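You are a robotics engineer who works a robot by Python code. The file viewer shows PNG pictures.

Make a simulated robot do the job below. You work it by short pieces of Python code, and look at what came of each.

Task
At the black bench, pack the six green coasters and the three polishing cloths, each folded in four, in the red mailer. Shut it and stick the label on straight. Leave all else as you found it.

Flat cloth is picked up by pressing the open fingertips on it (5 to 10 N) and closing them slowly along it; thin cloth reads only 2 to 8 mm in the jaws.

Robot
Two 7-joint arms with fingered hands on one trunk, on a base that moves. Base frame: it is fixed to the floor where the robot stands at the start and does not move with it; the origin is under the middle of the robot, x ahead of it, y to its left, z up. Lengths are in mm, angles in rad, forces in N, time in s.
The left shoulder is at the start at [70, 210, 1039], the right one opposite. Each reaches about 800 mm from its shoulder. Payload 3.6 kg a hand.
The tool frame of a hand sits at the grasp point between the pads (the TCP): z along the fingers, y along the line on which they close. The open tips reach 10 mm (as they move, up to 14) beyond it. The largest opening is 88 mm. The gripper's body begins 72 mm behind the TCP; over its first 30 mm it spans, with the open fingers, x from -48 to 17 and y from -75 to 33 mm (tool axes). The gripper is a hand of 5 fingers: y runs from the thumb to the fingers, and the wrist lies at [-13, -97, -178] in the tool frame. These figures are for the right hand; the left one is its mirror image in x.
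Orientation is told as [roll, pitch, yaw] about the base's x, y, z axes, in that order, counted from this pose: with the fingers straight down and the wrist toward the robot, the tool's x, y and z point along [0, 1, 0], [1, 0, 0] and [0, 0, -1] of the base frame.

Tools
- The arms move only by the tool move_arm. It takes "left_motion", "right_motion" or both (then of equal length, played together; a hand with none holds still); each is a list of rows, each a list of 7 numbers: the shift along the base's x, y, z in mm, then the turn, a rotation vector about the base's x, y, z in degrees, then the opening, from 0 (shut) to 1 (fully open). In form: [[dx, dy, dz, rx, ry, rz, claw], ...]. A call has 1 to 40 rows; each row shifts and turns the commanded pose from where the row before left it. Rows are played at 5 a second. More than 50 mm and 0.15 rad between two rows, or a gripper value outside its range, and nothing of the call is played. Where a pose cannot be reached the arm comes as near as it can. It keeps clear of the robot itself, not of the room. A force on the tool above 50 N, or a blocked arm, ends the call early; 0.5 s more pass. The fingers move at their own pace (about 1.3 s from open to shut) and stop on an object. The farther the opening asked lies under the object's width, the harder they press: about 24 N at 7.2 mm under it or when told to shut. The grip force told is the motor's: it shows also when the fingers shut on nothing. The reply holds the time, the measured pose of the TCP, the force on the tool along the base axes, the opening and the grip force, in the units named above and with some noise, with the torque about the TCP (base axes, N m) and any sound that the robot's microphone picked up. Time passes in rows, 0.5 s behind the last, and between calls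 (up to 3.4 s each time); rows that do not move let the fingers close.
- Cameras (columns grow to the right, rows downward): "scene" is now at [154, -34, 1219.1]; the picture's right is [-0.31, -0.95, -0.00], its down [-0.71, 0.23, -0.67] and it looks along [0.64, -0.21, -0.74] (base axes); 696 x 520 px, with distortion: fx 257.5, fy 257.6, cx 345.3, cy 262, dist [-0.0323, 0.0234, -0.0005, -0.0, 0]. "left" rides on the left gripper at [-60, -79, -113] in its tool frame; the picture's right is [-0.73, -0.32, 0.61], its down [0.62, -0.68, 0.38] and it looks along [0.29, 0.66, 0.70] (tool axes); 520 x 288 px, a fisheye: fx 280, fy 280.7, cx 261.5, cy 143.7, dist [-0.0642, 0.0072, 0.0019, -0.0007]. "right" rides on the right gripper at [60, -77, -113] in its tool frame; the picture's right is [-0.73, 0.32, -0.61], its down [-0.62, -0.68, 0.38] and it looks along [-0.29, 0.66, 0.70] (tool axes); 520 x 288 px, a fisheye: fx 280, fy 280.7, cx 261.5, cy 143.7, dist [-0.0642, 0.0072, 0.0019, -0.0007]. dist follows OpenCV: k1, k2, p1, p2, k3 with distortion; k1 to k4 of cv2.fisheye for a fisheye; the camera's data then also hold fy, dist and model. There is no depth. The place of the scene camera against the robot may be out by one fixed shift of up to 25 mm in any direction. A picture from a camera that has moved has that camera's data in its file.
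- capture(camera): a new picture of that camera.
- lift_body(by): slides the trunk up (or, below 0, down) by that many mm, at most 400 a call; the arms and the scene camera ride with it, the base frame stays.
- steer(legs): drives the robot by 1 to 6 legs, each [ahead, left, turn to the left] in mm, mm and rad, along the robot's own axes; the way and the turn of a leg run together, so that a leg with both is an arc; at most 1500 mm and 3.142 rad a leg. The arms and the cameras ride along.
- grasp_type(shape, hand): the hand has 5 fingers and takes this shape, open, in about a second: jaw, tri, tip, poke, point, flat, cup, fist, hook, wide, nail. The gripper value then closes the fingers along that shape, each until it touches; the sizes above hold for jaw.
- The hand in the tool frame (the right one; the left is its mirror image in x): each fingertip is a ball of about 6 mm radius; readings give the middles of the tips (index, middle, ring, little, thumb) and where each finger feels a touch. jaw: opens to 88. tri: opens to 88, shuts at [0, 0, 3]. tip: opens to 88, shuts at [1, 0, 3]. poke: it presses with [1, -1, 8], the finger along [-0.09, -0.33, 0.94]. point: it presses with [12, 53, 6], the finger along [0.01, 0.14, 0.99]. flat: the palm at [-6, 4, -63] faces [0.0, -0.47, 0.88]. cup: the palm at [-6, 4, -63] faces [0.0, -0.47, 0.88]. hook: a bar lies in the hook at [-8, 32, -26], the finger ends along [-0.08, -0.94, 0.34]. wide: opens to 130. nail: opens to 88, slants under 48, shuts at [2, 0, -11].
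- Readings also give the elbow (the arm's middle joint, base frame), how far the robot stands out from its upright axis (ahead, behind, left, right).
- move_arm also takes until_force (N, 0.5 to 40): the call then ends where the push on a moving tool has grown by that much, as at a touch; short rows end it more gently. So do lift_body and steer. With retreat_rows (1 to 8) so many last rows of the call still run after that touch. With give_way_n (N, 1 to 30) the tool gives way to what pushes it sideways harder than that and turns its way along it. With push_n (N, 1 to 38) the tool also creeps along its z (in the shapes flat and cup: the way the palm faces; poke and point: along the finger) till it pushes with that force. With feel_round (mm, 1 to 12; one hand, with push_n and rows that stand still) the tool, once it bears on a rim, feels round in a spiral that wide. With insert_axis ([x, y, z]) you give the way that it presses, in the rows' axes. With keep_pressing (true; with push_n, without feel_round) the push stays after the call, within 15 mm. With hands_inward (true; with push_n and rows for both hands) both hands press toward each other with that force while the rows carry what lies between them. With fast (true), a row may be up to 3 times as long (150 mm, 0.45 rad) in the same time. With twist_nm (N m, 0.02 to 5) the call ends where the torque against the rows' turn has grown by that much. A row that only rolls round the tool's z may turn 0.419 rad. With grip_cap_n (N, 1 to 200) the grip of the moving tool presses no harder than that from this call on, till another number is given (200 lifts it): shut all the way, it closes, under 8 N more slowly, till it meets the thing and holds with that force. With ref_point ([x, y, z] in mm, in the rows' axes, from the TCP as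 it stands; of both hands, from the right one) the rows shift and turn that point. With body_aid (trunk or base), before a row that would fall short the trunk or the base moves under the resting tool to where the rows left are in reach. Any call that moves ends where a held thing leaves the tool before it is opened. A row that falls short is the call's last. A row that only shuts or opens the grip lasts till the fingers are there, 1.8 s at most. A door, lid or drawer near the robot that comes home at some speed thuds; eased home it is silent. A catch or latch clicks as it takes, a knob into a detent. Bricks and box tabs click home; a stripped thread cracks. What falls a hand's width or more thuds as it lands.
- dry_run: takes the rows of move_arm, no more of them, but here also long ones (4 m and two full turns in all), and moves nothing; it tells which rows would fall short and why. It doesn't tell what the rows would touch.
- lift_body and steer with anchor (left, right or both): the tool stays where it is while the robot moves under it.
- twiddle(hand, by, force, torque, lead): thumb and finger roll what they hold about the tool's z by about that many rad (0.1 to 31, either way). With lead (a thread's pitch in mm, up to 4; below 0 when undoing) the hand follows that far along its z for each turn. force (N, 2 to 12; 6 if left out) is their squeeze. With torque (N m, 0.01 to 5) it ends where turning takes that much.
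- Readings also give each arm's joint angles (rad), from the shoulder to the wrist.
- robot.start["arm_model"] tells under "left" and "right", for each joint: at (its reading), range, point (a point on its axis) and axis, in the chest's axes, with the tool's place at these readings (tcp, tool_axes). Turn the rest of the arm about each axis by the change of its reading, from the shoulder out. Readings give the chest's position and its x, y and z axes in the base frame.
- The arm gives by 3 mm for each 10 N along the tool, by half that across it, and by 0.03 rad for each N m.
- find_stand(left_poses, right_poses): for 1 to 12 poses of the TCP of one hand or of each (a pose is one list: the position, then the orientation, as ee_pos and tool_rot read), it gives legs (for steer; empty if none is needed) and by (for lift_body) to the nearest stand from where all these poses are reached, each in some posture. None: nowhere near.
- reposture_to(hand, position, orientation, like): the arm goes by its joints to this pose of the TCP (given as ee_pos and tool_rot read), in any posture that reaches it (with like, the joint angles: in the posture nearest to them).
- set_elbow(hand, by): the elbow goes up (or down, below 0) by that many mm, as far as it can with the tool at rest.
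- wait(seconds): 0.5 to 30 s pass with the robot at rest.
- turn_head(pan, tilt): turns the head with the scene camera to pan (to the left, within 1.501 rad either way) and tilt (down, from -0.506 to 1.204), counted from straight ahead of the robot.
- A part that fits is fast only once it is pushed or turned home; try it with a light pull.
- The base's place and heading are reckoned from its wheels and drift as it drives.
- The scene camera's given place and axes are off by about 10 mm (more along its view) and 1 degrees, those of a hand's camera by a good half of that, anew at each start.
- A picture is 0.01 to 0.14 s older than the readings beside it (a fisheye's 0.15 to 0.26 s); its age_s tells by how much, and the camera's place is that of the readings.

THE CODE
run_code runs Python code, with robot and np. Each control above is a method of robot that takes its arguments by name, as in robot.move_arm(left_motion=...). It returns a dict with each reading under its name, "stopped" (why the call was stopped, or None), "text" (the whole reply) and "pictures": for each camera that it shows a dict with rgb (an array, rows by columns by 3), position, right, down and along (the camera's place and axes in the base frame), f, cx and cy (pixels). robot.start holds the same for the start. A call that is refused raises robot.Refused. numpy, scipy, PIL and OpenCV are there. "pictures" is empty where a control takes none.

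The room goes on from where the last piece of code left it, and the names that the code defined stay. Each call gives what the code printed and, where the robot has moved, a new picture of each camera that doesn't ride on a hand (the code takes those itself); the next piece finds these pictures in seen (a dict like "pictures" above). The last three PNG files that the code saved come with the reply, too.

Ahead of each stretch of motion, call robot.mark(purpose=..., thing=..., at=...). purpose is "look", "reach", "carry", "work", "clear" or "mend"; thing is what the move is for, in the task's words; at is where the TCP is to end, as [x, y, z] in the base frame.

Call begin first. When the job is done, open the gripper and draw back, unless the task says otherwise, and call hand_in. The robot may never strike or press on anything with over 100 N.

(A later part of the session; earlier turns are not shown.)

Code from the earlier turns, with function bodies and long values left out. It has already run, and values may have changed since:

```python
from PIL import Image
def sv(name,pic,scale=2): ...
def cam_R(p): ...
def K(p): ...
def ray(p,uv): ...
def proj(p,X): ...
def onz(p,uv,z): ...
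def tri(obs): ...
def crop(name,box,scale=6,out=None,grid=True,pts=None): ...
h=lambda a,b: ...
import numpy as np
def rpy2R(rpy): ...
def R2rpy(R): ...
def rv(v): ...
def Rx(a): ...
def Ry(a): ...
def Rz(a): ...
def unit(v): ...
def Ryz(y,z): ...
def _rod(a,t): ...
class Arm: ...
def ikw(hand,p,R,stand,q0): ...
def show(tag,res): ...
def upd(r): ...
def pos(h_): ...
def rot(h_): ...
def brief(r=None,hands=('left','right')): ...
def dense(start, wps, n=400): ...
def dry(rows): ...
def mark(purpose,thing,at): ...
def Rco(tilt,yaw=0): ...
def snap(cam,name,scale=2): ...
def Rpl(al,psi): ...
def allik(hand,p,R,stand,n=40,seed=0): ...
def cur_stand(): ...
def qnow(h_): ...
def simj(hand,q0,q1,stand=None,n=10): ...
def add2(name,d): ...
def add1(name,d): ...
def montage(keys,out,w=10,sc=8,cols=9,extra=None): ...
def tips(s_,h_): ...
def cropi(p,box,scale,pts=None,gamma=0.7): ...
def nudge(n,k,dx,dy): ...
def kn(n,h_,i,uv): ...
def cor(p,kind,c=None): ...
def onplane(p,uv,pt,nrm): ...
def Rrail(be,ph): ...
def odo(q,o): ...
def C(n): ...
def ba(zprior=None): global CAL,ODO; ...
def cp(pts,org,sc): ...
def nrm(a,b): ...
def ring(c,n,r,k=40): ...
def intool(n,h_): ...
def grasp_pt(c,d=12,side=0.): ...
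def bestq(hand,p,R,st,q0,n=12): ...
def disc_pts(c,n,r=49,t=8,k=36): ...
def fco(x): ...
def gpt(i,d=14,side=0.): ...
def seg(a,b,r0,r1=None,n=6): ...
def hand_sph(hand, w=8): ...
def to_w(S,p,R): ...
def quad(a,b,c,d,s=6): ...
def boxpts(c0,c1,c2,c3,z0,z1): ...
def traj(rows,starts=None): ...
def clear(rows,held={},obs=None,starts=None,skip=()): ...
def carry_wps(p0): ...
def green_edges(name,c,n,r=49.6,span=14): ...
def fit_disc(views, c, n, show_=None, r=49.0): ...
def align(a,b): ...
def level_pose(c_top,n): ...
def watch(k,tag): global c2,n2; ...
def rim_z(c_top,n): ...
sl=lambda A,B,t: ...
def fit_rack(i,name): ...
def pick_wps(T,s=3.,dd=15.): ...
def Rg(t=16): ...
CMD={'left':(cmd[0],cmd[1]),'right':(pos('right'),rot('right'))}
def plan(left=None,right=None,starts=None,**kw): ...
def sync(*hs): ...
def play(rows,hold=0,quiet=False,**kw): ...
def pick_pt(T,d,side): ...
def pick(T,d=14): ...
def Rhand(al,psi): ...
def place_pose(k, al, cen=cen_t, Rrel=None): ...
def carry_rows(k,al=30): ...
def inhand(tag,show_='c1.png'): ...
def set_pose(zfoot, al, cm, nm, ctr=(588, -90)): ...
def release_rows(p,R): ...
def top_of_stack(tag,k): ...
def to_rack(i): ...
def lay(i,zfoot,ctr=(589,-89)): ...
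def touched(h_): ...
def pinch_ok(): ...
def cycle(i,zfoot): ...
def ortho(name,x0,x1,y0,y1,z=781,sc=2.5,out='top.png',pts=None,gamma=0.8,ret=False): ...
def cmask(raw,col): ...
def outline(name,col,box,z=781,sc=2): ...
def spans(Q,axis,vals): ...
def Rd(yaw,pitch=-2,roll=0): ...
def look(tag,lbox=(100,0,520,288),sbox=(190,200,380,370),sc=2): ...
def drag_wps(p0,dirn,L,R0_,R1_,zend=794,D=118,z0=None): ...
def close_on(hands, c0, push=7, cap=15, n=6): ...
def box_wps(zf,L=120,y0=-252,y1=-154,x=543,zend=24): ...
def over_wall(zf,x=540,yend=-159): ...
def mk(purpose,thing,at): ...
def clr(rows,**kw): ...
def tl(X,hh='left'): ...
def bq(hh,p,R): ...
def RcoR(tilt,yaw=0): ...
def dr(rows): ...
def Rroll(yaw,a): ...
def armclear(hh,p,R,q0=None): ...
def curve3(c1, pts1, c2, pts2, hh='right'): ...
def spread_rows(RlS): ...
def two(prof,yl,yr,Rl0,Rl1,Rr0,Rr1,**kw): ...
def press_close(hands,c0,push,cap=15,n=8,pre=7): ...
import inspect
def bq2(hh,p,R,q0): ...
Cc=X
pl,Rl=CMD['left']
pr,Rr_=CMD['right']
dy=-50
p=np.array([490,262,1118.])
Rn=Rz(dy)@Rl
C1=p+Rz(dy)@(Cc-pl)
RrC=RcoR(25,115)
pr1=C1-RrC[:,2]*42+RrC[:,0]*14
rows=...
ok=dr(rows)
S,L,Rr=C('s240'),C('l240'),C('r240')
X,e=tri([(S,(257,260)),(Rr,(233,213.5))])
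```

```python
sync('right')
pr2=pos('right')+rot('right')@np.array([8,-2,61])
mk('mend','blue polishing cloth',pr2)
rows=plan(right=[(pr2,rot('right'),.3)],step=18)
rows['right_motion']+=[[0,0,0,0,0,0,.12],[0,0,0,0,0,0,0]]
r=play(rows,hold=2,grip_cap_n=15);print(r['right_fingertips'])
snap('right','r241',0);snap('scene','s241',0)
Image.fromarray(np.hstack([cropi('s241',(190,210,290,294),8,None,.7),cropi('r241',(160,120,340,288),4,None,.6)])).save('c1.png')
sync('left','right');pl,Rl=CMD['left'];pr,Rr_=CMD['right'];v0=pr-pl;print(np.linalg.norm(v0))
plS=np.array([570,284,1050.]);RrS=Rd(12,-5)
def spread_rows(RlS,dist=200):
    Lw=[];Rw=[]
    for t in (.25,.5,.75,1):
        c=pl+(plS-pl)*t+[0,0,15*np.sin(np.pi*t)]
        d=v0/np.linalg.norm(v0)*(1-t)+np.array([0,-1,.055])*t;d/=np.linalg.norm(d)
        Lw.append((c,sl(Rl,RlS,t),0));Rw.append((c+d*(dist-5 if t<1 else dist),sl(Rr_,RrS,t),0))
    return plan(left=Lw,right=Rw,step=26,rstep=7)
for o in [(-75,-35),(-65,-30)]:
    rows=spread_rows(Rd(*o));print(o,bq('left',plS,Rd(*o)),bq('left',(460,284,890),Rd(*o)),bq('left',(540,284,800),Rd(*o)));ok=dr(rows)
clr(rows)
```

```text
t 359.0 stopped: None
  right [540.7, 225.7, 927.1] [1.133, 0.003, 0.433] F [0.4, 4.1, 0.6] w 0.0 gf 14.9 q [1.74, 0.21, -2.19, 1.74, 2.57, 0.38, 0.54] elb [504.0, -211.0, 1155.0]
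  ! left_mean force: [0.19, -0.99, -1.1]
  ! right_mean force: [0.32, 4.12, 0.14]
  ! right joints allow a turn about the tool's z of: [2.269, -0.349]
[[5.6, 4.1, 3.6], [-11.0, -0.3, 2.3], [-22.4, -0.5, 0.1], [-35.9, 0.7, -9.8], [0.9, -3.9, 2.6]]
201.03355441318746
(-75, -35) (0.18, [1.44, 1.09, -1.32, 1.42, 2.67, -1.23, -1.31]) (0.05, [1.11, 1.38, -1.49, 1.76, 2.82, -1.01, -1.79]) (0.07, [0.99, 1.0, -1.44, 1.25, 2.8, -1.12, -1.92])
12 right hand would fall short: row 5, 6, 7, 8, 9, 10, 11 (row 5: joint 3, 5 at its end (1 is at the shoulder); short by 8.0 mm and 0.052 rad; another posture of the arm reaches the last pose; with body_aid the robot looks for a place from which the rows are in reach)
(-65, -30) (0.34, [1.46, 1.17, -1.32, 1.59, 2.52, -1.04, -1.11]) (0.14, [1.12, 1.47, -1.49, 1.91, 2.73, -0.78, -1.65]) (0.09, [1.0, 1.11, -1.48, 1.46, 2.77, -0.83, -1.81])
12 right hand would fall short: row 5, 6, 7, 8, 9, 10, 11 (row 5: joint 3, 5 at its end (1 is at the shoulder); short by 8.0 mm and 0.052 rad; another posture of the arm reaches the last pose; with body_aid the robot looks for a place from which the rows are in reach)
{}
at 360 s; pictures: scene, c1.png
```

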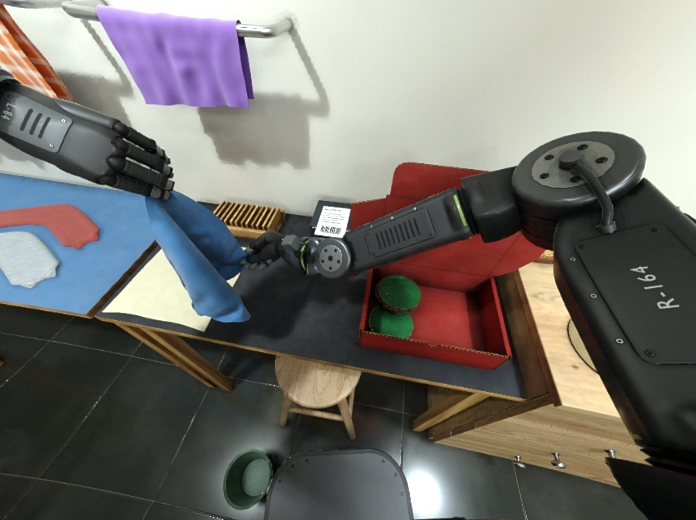

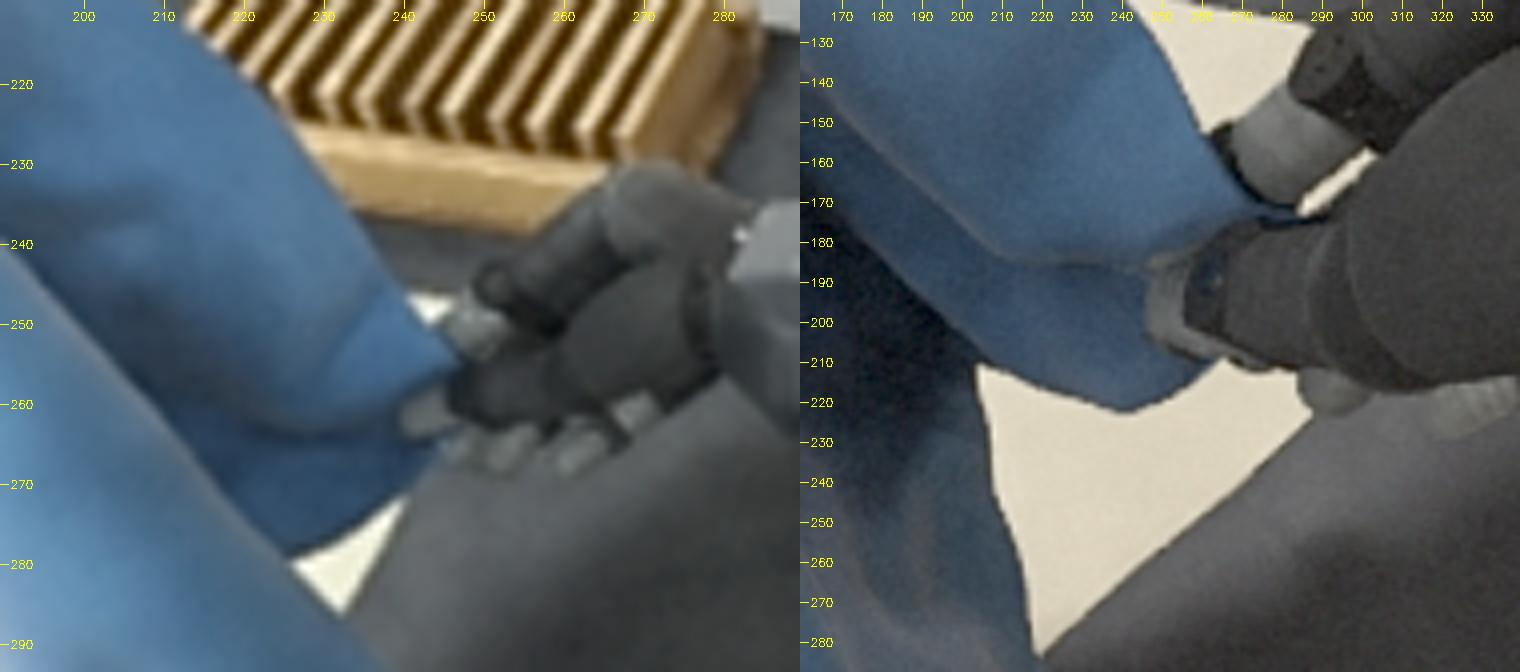

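```python
RlS=Rd(-65,-30)
def spread_rows(Rs,dist=200):
    Lw=[];Rw=[]
    for t,R_ in zip((.25,.5,.75,1),Rs):
        c=pl+(plS-pl)*t+[0,0,15*np.sin(np.pi*t)]
        d=v0/np.linalg.norm(v0)*(1-t)+np.array([0,-1,.055])*t;d/=np.linalg.norm(d)
        Lw.append((c,sl(Rl,RlS,t),0));Rw.append((c+d*(dist-5 if t<1 else dist),R_,0))
    return plan(left=Lw,right=Rw,step=26,rstep=7)
for Rs in [(RcoR(42,125),RcoR(62,128),RcoR(80,118),RrS),(RcoR(42,132),RcoR(65,140),RcoR(85,125),RrS),(RcoR(40,120),RcoR(60,120),RcoR(78,112),RrS)]:
    rows=spread_rows(Rs);ok=dr(rows);clr(rows)
    if ok:break
```

```text
13 every row is in reach
{}
at 360 s; pictures: scene
```

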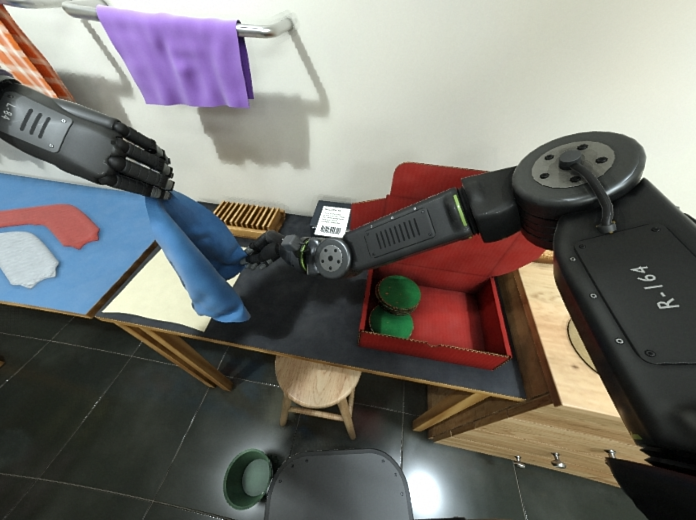

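```python
mk('mend','blue polishing cloth',[570,84,1061])
r=play(rows,hold=3)
look('242',sbox=(170,130,370,340))
```

```text
t 363.5 stopped: None
  left [569.9, 284.4, 1049.8] [0.002, -0.522, -1.136] F [-0.6, -1.8, -1.6] w 0.0 gf 15.2 q [1.54, 1.18, -1.42, 1.6, 2.56, -1.03, -1.14] elb [218.0, 484.0, 1120.0]
  right [570.4, 84.8, 1061.3] [0.002, -0.082, 0.213] F [0.3, 0.8, -1.2] w 0.0 gf 15.0 q [2.8, -0.14, -2.5, 1.9, 1.97, -0.51, 1.54] elb [309.0, -143.0, 1395.0]
  ! left_mean force: [-0.63, -1.76, -1.69]
  ! right_mean force: [0.4, 0.62, -1.21]
  ! left joints allow a turn about the tool's z of: [0.524, -3.142]
  ! right joints allow a turn about the tool's z of: [0.524, -2.269]
at 365 s; pictures: scene, c2.png, c1.png
```

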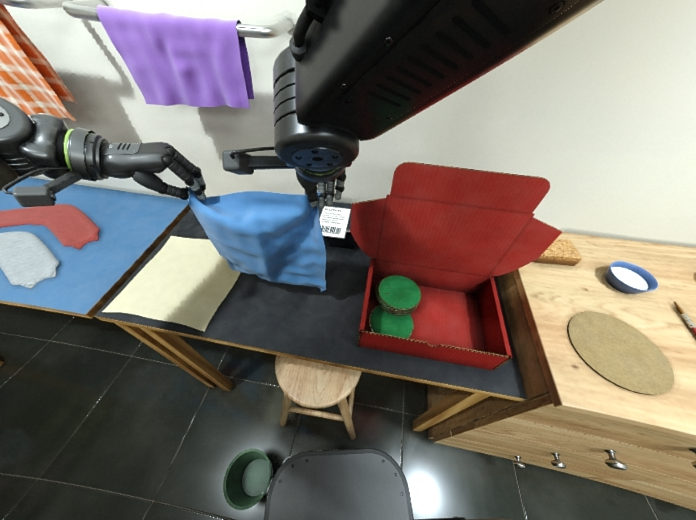

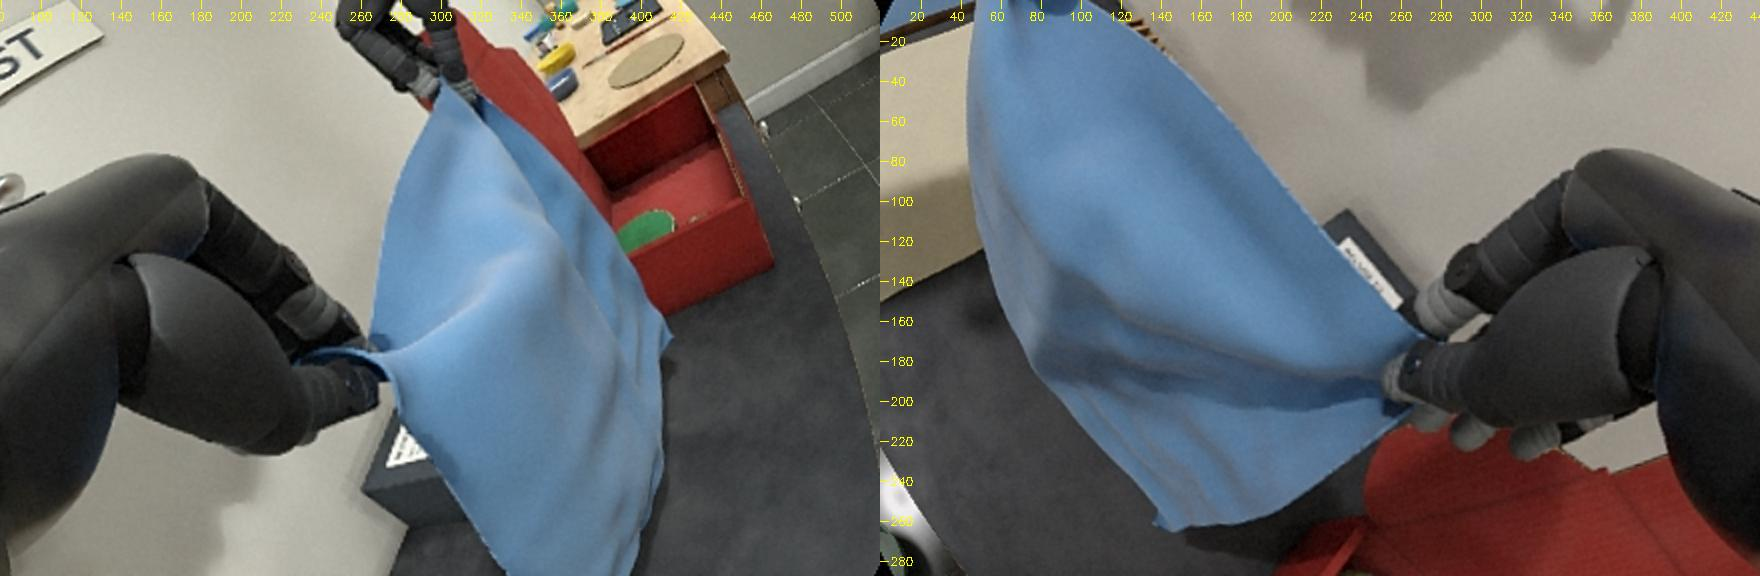

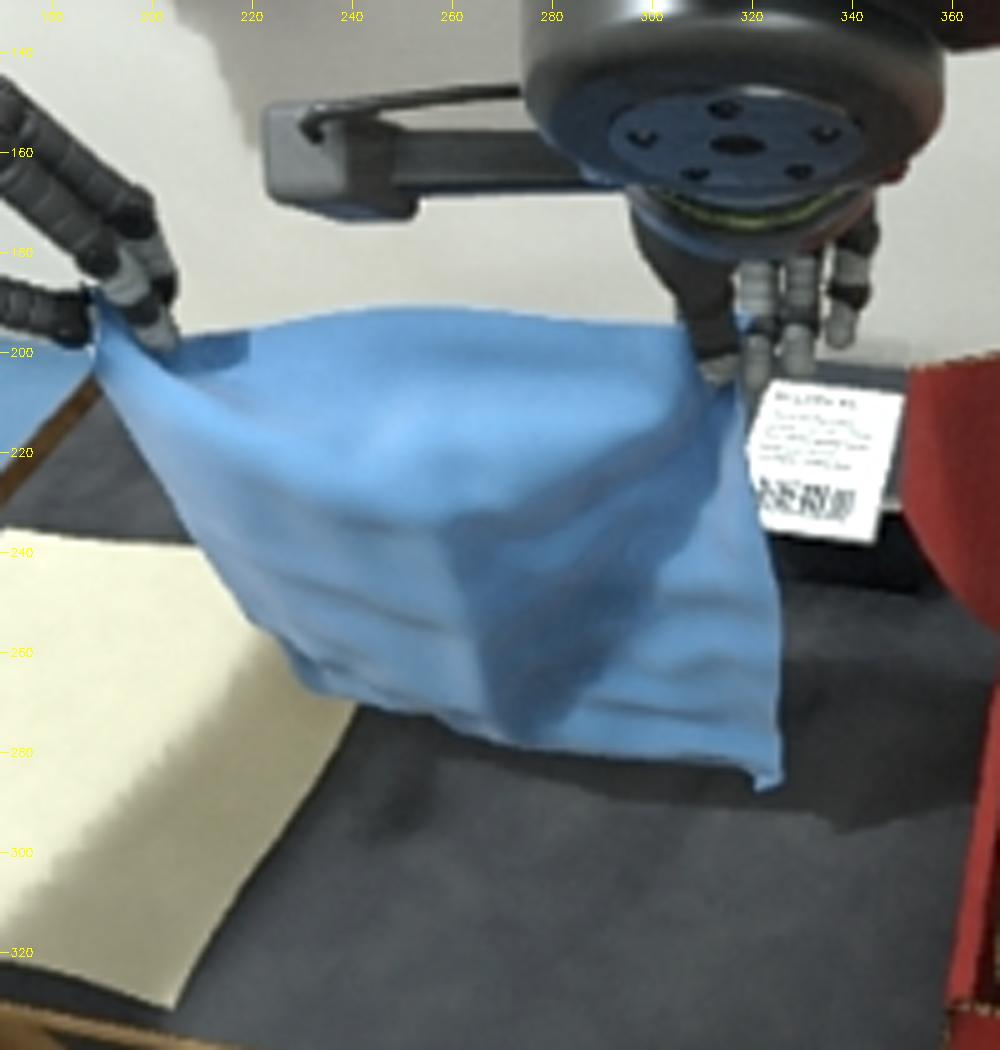

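```python
S,L,Rr=C('s242'),C('l242'),C('r242')
print('B',tri([(S,(322,288)),(L,(416,169)),(Rr,(137,262))]))
for x in (560,580,600):print(x,[onplane(S,uv,np.array([x,0,0.]),np.array([1.,0,0])).round(0) for uv in [(231,267.5),(255,273),(275,279.5),(315,283)]])
sync('left','right');pl,Rl=CMD['left'];pr,Rr_=CMD['right']
prof=[(590,1040),(586,1016),(566,1000),(545,987),(510,953),(472,915),(452,895)]
RrE=Rd(14,0);n=len(prof)
rows=plan(left=[(np.array([x-1,280,z-6],float),Rl,0) for i,(x,z) in enumerate(prof)],
          right=[(np.array([x,79,z+3],float),sl(Rr_,RrE,(i+1)/n),0) for i,(x,z) in enumerate(prof)],step=17)
ok=dr(rows);clr(rows)
```

```text
B (array([552.4,  81.4, 839.5]), array([3.3, 3.5, 6.1]))
560 [array([560., 282., 870.]), array([560., 230., 860.]), array([560., 188., 844.]), array([560.,  97., 850.])]
580 [array([580., 300., 841.]), array([580., 245., 831.]), array([580., 200., 815.]), array([580., 103., 821.])]
600 [array([600., 319., 813.]), array([600., 260., 802.]), array([600., 212., 785.]), array([600., 109., 791.])]
16 every row is in reach
{}
at 365 s; pictures: scene
```

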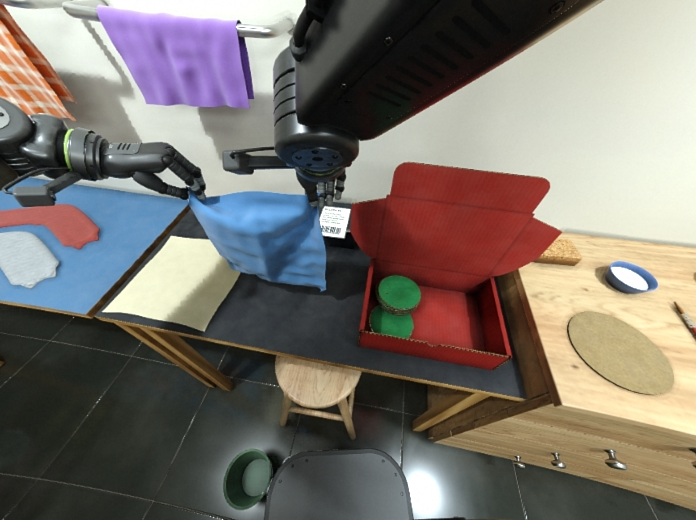

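```python
prof=[(610,1036),(609,1009),(587,997),(563,985),(526,952),(486,913),(464,892)]
rows=plan(left=[(np.array([x-1,280,z-6],float),Rl,0) for i,(x,z) in enumerate(prof)],
          right=[(np.array([x,79,z+3],float),sl(Rr_,RrE,(i+1)/n),0) for i,(x,z) in enumerate(prof)],step=17)
ok=dr(rows);clr(rows)
if ok:
    mk('work','blue polishing cloth',[464,79,895])
    r=play(rows,hold=1)
    look('243',sbox=(170,200,370,370))
```

```text
17 every row is in reach
   near ('right', 'lid') 27 mm at row 5 [621.0, 45.0, 1022.0]
{'r:lid': (27, 5)}
t 369.0 stopped: None
  left [462.3, 280.1, 886.0] [-0.004, -0.52, -1.133] F [-0.2, -1.7, -1.6] w 0.0 gf 15.1 q [1.08, 1.46, -1.45, 1.92, 2.71, -0.77, -1.63] elb [130.0, 497.0, 1092.0]
  right [463.9, 78.9, 894.6] [-0.002, -0.005, 0.239] F [0.9, 1.1, 0.1] w 0.0 gf 15.3 q [2.07, 0.05, -2.11, 2.21, 1.07, -1.22, 2.24] elb [470.0, -167.0, 1252.0]
  ! left joints allow a turn about the tool's z of: [2.094, -0.524]
  ! right joints allow a turn about the tool's z of: [1.222, -3.316]
at 369 s; pictures: scene, c2.png, c1.png
```

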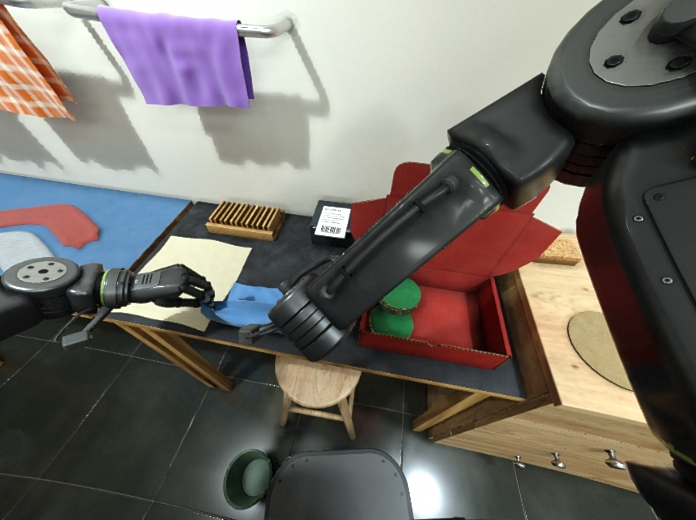

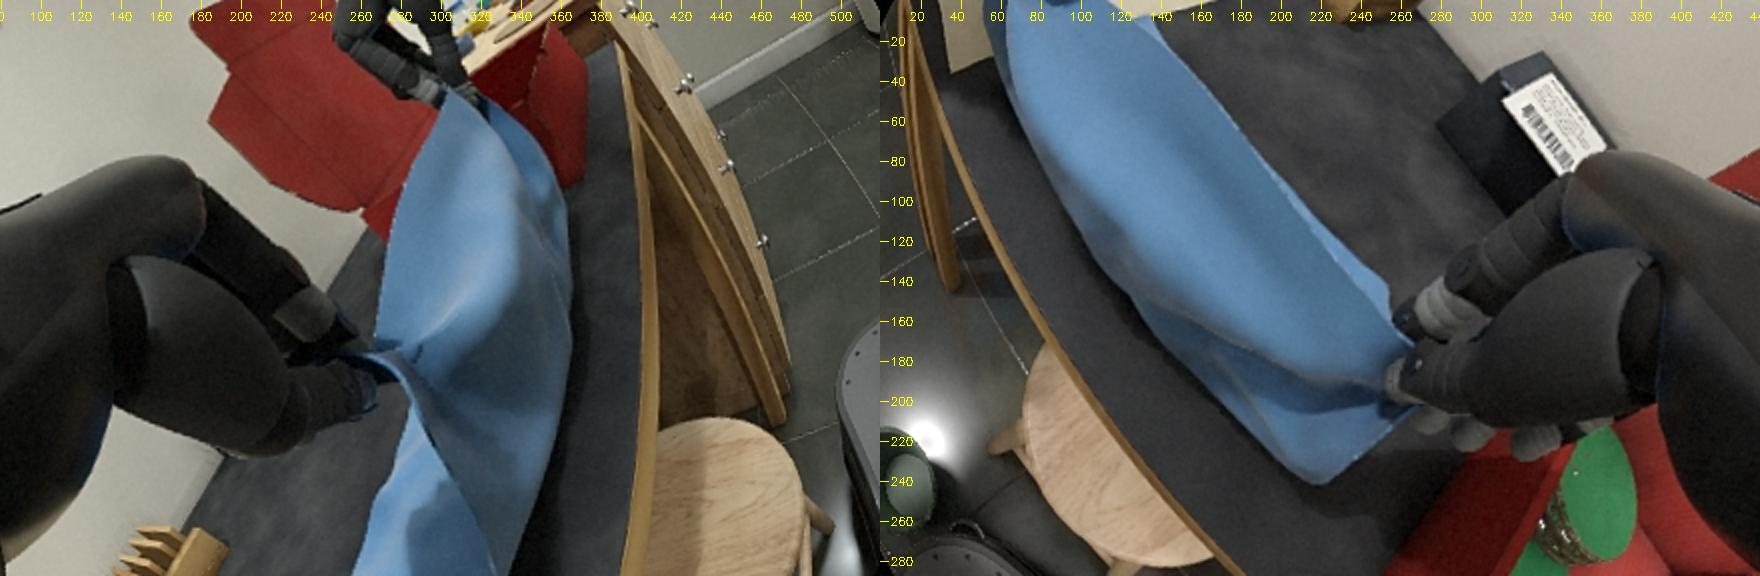

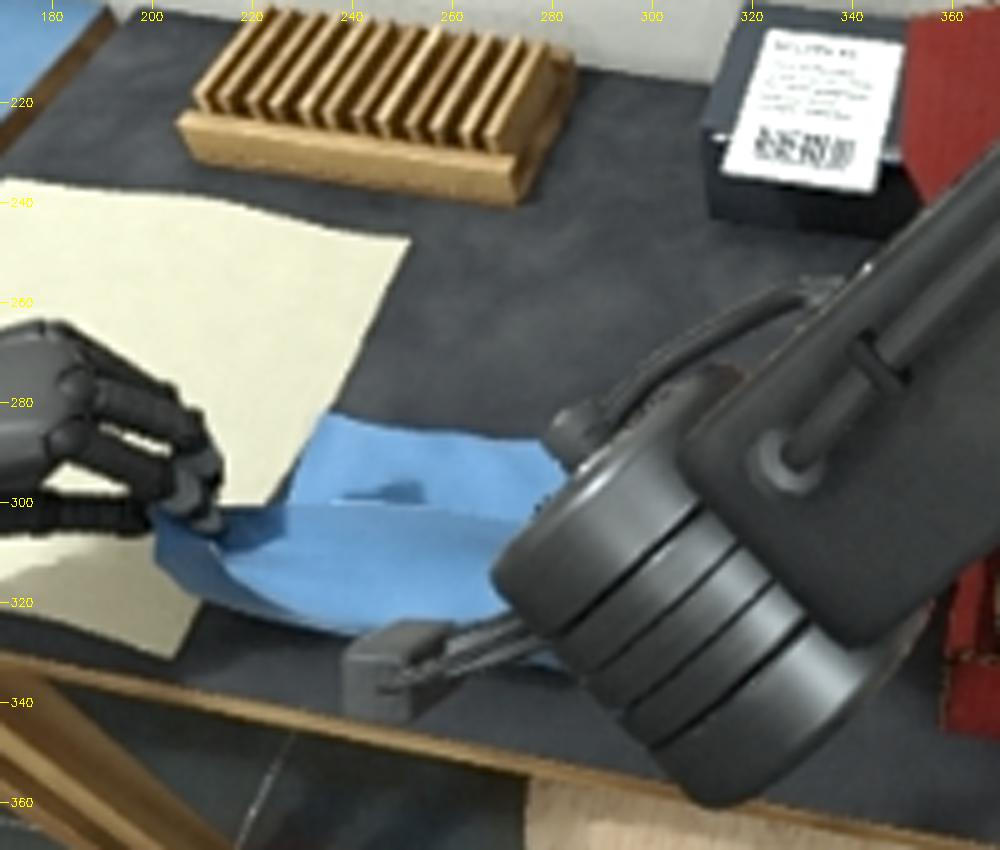

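```python
S,L,Rr=C('s243'),C('l243'),C('r243')
Image.fromarray(cropi('r243',(180,60,290,260),5,None,.9)).save('c2.png')
for uv in [(235,282),(227,300),(255,286),(277,287.5)]:print('S',uv,onz(S,uv,783))
for uv in [(135,5),(210,97),(232,122),(252,142),(255,155),(220,242),(250,220)]:print('R',uv,onz(Rr,uv,783),onz(Rr,uv,792))
for uv in [(328,288),(257,288),(280,225)]:print('L',uv,onz(L,uv,783),onz(L,uv,795))
```

```text
S (235, 282) [578.58 308.92 783.  ]
S (227, 300) [526.26 306.85 783.  ]
S (255, 286) [574.45 255.46 783.  ]
S (277, 287.5) [578.19 200.59 783.  ]
R (135, 5) [577.02 308.5  783.  ] [568.73 300.81 792.  ]
R (210, 97) [579.3  155.26 783.  ] [570.92 153.79 792.  ]
R (232, 122) [581.31 118.87 783.  ] [572.84 118.87 792.  ]
R (252, 142) [585.64  87.86 783.  ] [576.99  89.12 792.  ]
R (255, 155) [576.75  75.44 783.  ] [568.47  77.21 792.  ]
R (220, 242) [475.6  44.5 783. ] [471.42  47.52 792.  ]
R (250, 220) [516.16  34.74 783.  ] [510.34  38.15 792.  ]
L (328, 288) [483.6  289.75 783.  ] [473.93 295.66 795.  ]
L (257, 288) [569.47 285.34 783.  ] [553.34 291.58 795.  ]
L (280, 225) [571.37 204.87 783.  ] [555.11 217.16 795.  ]
at 369 s; pictures: c2.png
```

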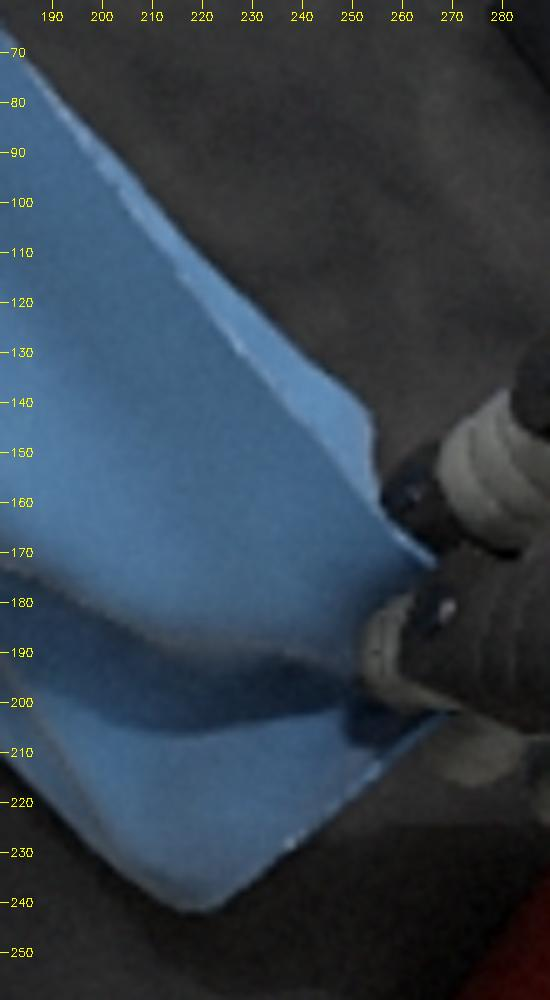

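```python
pl,Rl=CMD['left'];pr,Rr_=CMD['right']
Lw=[(np.array(p,float),Rl,0) for p in [(495,280,876),(522,280,856),(540,280,828),(546,280,803)]]
Rw=[(np.array(p,float),sl(Rr_,Rd(4,0),t),0) for p,t in [((499,78,882),.2),((530,77,858),.5),((549,77,826),.8),((555,77,798),1)]]
rows=plan(left=Lw,right=Rw,step=20)
ok=dr(rows);clr(rows)
if ok:
    mk('work','blue polishing cloth',Rw[-1][0])
    r=play(rows,hold=1)
    look('244',sbox=(190,230,370,370))
```

```text
9 every row is in reach
   near ('right', 'bench') 8 mm at row 9 [560.0, 82.0, 795.0]
   near ('left', 'bench') 13 mm at row 9 [544.0, 284.0, 800.0]
{'l:bench': (13, 9), 'r:bench': (8, 9)}
t 371.2 stopped: None
  left [544.8, 279.5, 802.9] [-0.005, -0.52, -1.133] F [-0.6, -1.6, -1.3] w 0.0 gf 15.3 q [0.82, 1.08, -1.18, 1.47, 2.56, -0.88, -1.66] elb [208.0, 467.0, 1012.0]
  right [554.5, 76.7, 798.1] [-0.002, 0.0, 0.068] F [0.7, 0.7, -0.6] w 0.0 gf 15.3 q [1.74, 0.09, -2.21, 1.85, 0.89, -1.2, 2.16] elb [500.0, -174.0, 1152.1]
  ! left joints allow a turn about the tool's z of: [1.571, -0.873]
  ! right joints allow a turn about the tool's z of: [1.396, -1.396]
at 371 s; pictures: scene, c2.png, c1.png
```

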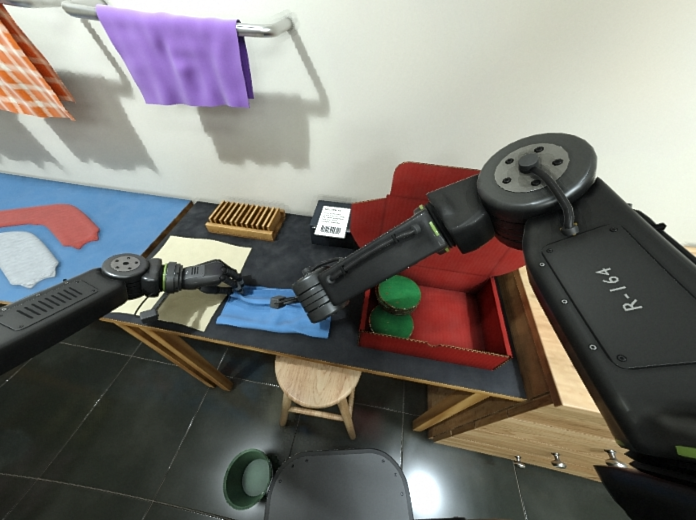

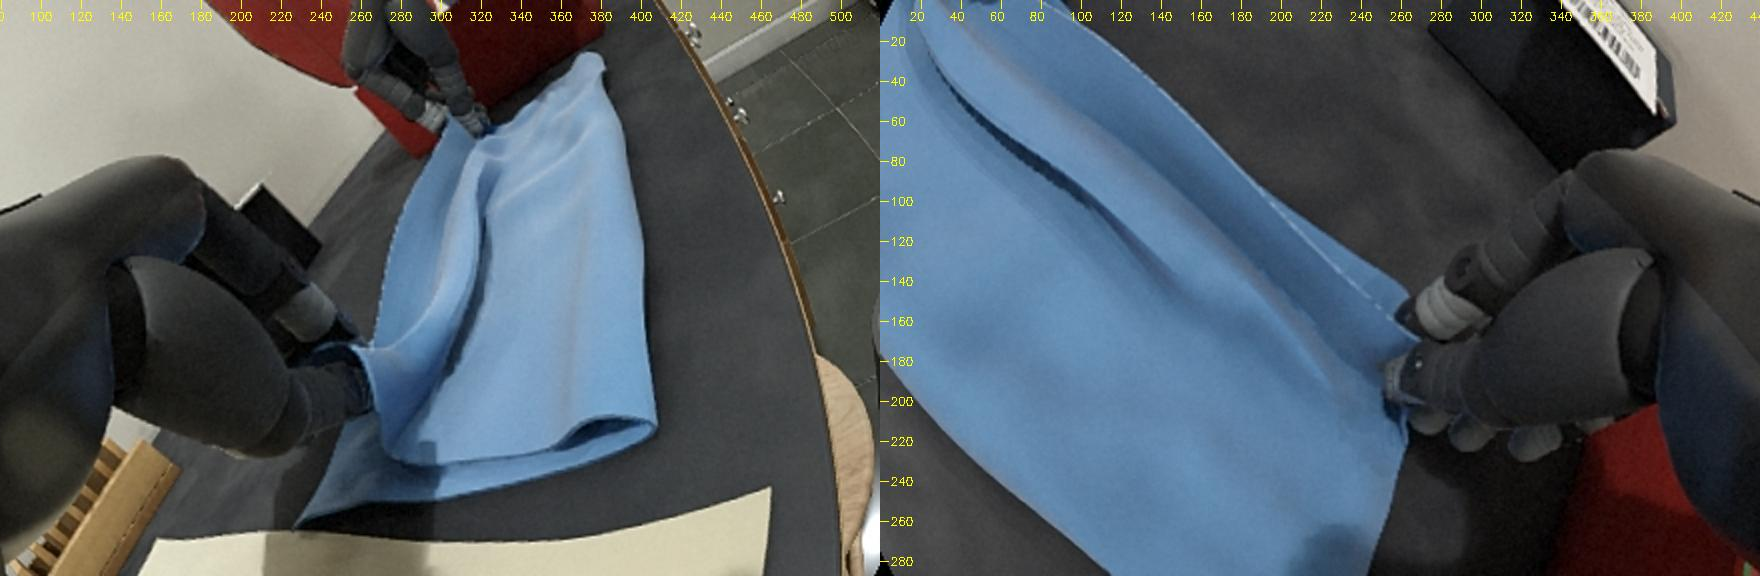

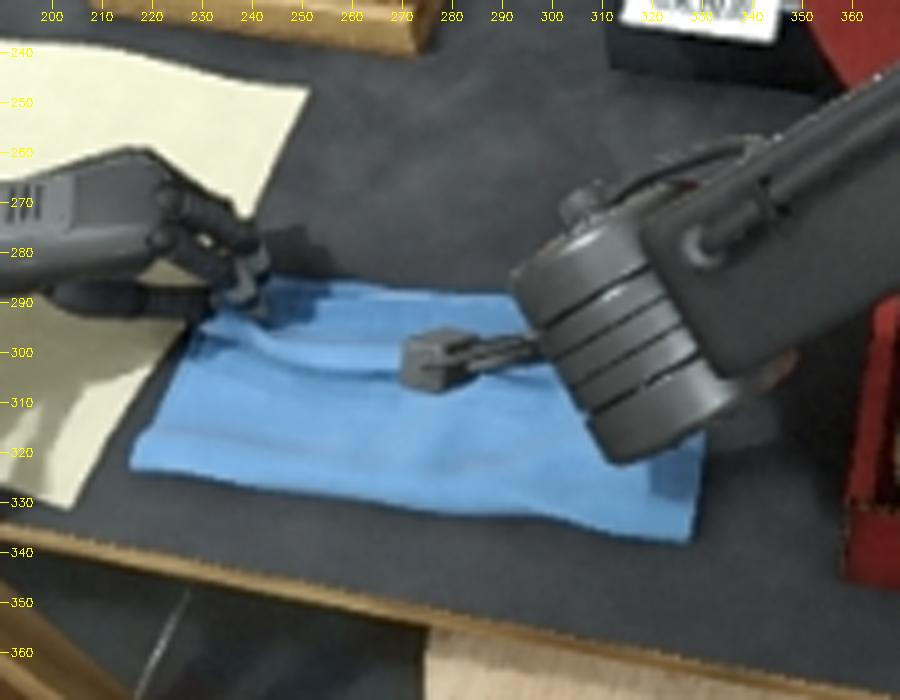

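```python
pl,Rl=CMD['left'];pr,Rr_=CMD['right']
r1=plan(left=[(pl+[9,3,0],Rl,0),(pl+[11,5,0],Rl,.25),(pl+[11,10,2],Rl,.55),(pl+[8,30,12],Rl,.6)],
        right=[(pr+[8,0,0],Rr_,0),(pr+[10,0,0],Rr_,.2),(pr+[14,0,6],Rr_,.38),(pr+[18,0,26],Rr_,.42)],n=8)
s1={'left':(pl+[8,30,12],Rl,.6),'right':(pr+[18,0,26],Rr_,.42)}
RlF=Rd(-90,-1);RrF=Rd(90,-1)
r2=plan(left=[(np.array([525,305,850.]),sl(Rl,RlF,.3),.62),(np.array([484,240,852.]),sl(Rl,RlF,.9),.65),(np.array([482,186,840.]),RlF,.65)],
        right=[(np.array([572,95,850.]),sl(Rr_,RrF,.4),.5),(np.array([563,140,852.]),sl(Rr_,RrF,.88),.62),(np.array([562,180,840.]),RrF,.65)],starts=s1,step=30,rstep=8)
rows={k:r1[k]+r2[k] for k in r1}
ok=dr(rows);clr(rows)
```

```text
21 every row is in reach
   near ('left', 'bench') 3 mm at row 6 [545.0, 310.0, 789.0]
   near ('right', 'bench') 9 mm at row 1 [563.0, 82.0, 795.0]
   near ('left', 'right') 17 mm at row 20 [516.0, 185.0, 907.0]
{'l:bench': (3, 6), 'r:lid': (38, 11), 'r:bench': (9, 1), 'l:right': (17, 20)}
at 371 s; pictures: scene
```

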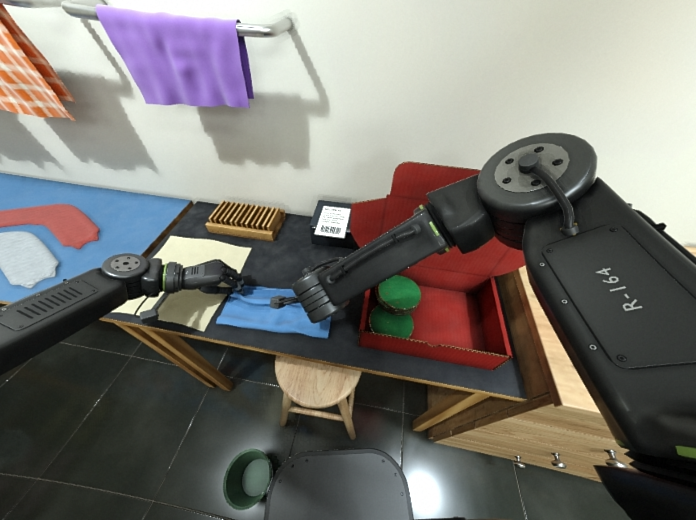

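```python
r1=plan(left=[(pl+[9,3,1],Rl,0),(pl+[11,5,3],Rl,.25),(pl+[11,10,8],Rl,.55),(pl+[8,30,18],Rl,.6)],
        right=[(pr+[8,0,0],Rr_,0),(pr+[10,0,0],Rr_,.2),(pr+[14,0,6],Rr_,.38),(pr+[18,0,26],Rr_,.42)],n=8)
s1={'left':(pl+[8,30,18],Rl,.6),'right':(pr+[18,0,26],Rr_,.42)}
r2=plan(left=[(np.array([525,305,855.]),sl(Rl,RlF,.3),.62),(np.array([484,240,855.]),sl(Rl,RlF,.9),.65),(np.array([482,186,845.]),RlF,.65)],
        right=[(np.array([572,95,850.]),sl(Rr_,RrF,.4),.5),(np.array([563,140,855.]),sl(Rr_,RrF,.88),.62),(np.array([562,180,845.]),RrF,.65)],starts=s1,step=30,rstep=8)
rows={k:r1[k]+r2[k] for k in r1}
ok=dr(rows)
if ok:
    mk('reach','blue polishing cloth',[562,183,790])
    r=play(rows,hold=1)
    look('245',sbox=(190,230,370,370))
```

```text
21 every row is in reach
t 376.1 stopped: None
  left [481.0, 185.7, 845.5] [0.0, -0.014, -1.571] F [0.5, 0.2, -0.7] w 57.5 gf 0.1 q [1.18, 1.0, -1.39, 1.93, 1.85, -1.08, -0.98] elb [259.0, 459.0, 1051.0]
  right [561.7, 179.5, 844.6] [0.002, -0.023, 1.567] F [0.8, 2.8, 1.8] w 59.1 gf 0.0 q [1.62, 0.15, -1.95, 1.43, 1.84, -0.55, -0.25] elb [504.0, -189.0, 1123.0]
  ! left joints allow a turn about the tool's z of: [1.396, -1.745]
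  ! right joints allow a turn about the tool's z of: [0.0, -1.047]
at 376 s; pictures: scene, c2.png, c1.png
```

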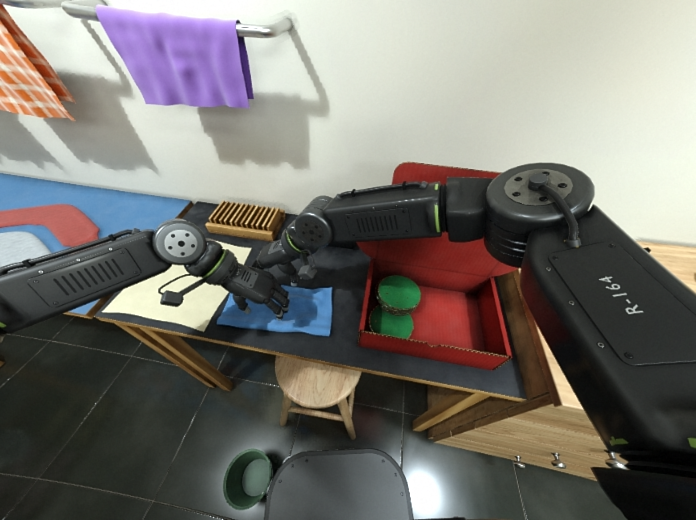

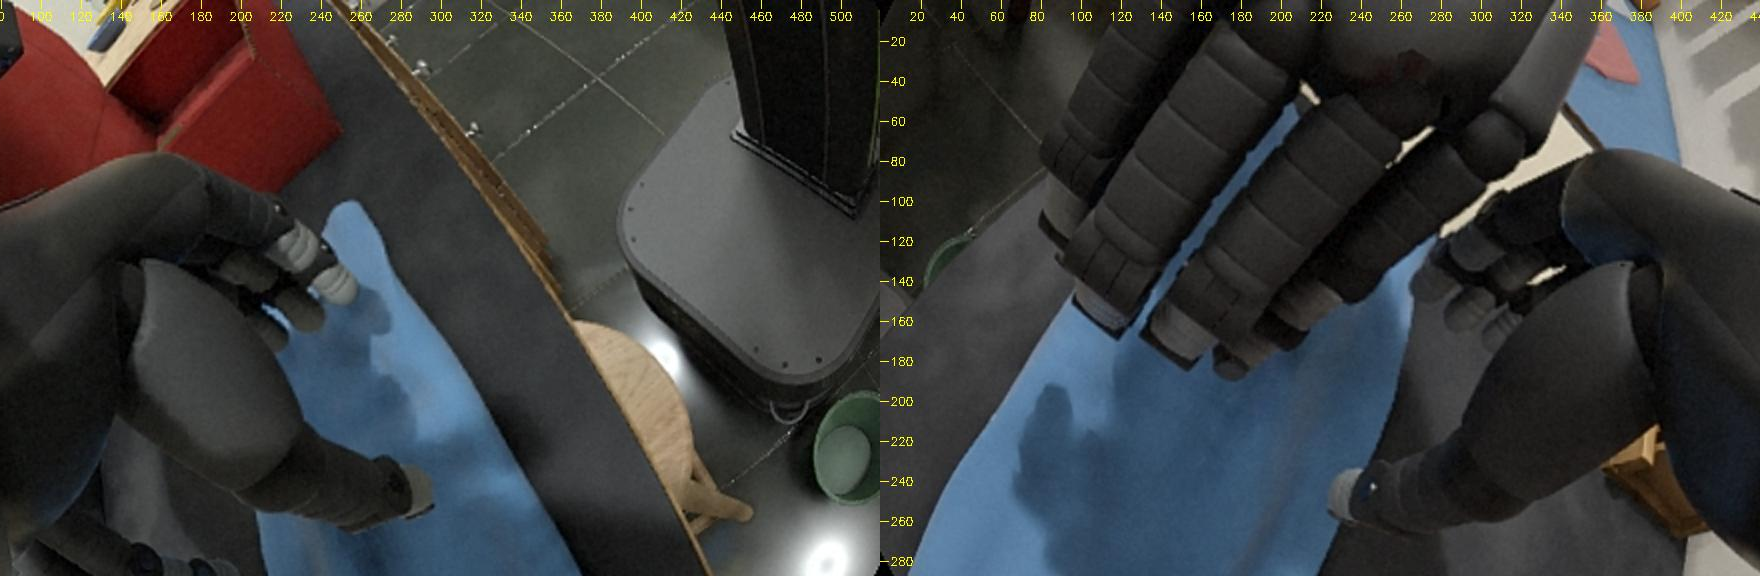

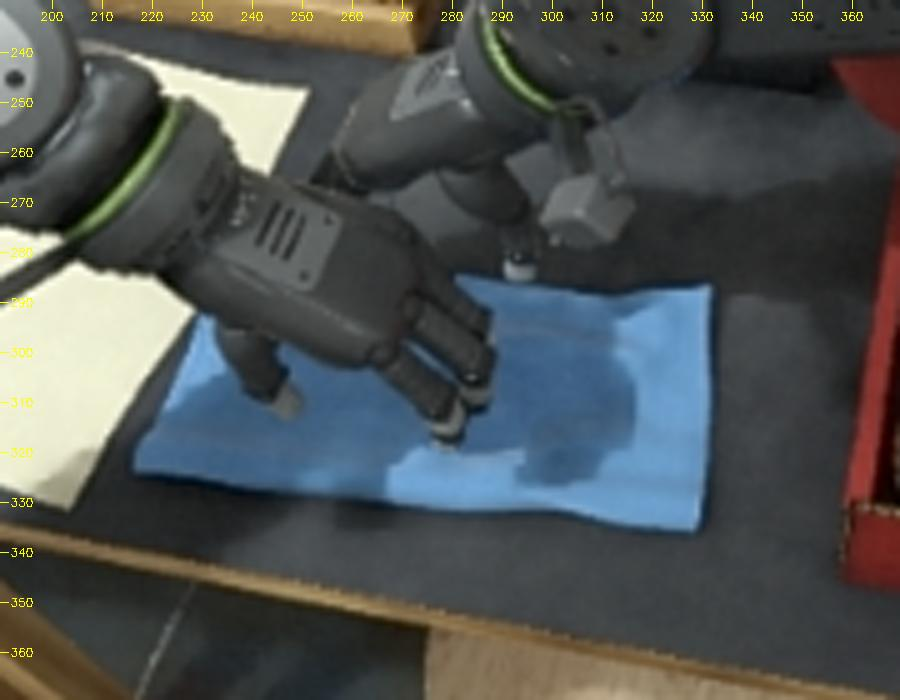

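```python
S,L,Rr=C('s245'),C('l245'),C('r245')
for uv in [(332,286.5),(331.5,310),(329,335.5),(300,332),(270,331),(216.5,323.5),(229,292),(281,284.5),(310,288.5)]:print('S',uv,onz(S,uv,783),onz(S,uv,790))
for uv in [(265,170),(255,208),(222,285),(90,160),(15,285)]:print('R',uv,onz(Rr,uv,783),onz(Rr,uv,790))
for uv in [(257,101),(322,202),(370,287),(210,250)]:print('L',uv,onz(L,uv,783),onz(L,uv,790))
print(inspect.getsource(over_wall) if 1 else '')
```

```text
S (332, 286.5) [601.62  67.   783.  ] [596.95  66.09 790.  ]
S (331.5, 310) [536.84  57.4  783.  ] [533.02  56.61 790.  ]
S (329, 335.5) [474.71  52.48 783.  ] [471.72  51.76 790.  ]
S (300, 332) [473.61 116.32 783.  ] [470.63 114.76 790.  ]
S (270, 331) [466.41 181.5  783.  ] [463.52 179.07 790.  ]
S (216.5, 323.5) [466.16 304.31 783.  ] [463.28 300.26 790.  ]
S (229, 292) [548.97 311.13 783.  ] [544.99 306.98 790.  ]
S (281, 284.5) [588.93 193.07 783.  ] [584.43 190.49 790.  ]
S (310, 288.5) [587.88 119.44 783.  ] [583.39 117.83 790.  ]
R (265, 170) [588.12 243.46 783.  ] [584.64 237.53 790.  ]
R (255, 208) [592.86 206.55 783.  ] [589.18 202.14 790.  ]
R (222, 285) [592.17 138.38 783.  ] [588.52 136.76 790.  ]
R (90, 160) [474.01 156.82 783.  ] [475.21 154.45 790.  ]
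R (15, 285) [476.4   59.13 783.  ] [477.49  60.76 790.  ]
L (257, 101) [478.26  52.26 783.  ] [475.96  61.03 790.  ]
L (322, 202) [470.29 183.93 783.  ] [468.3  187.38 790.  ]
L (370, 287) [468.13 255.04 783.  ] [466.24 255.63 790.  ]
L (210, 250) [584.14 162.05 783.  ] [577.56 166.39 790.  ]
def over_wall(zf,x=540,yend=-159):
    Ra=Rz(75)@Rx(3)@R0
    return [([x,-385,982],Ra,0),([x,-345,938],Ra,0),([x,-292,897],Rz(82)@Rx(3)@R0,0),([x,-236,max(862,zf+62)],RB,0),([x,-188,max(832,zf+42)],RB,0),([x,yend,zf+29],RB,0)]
at 376 s; pictures: none, as the robot has not moved
```

```python
RlF=Rd(-88,-1);RrF=Rd(92,-1)
rows=plan(left=[(np.array([486,180,815.]),RlF,.68),(np.array([486,180,792.5]),RlF,.68)],right=[(np.array([564,184,815.]),RrF,.68),(np.array([564,184,792.5]),RrF,.68)],step=18)
ok=dr(rows)
if ok:
    mk('reach','blue polishing cloth',[564,184,790])
    r=play(rows)
    r=press_close(['left','right'],.68,10,pre=5)
    look('246',sbox=(190,230,370,370))
```

```text
5 every row is in reach
t 377.7 stopped: None
  left [485.1, 179.6, 792.5] [-0.005, -0.016, -1.534] F [0.2, 0.0, -0.1] w 60.5 gf 0.0 q [1.08, 0.95, -1.42, 1.86, 1.78, -0.99, -1.01] elb [262.0, 450.0, 1027.0]
  right [564.3, 184.0, 791.9] [-0.002, -0.019, 1.602] F [0.5, 3.2, 3.6] w 59.3 gf 8.9 q [1.49, 0.1, -1.95, 1.31, 1.84, -0.53, -0.39] elb [500.0, -176.0, 1082.0]
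  ! left joints allow a turn about the tool's z of: [1.222, -1.745]
  ! right joints allow a turn about the tool's z of: [0.0, -0.873]
t 385.0 stopped: None
  left [485.7, 178.1, 789.9] [-0.002, -0.021, -1.534] F [1.4, -2.3, 10.2] w 9.0 gf 15.0 q [1.07, 0.94, -1.42, 1.84, 1.78, -0.98, -1.02] elb [263.0, 449.0, 1025.0]
  right [564.4, 184.0, 790.5] [-0.003, -0.024, 1.6] F [0.7, 4.3, 12.5] w 8.5 gf 15.0 q [1.48, 0.1, -1.95, 1.3, 1.84, -0.53, -0.4] elb [500.0, -176.0, 1078.0]
  ! left_mean force: [0.23, -1.25, 9.3]
  ! right_mean force: [-0.05, 3.81, 9.41]
  ! left joints allow a turn about the tool's z of: [1.222, -1.745]
  ! right joints allow a turn about the tool's z of: [0.0, -0.873]
left [[-4.9, 10.2, 3.7], [9.4, 8.9, 1.9], [23.6, 5.9, 1.0], [36.5, 7.0, -10.3], [-1.2, -3.0, 0.2]]
right [[6.2, 10.4, 3.4], [-9.0, 7.8, 2.4], [-23.2, 4.7, 0.7], [-35.7, 6.7, -9.8], [1.2, -6.0, 1.0]]
at 385 s; pictures: scene, c2.png, c1.png
```

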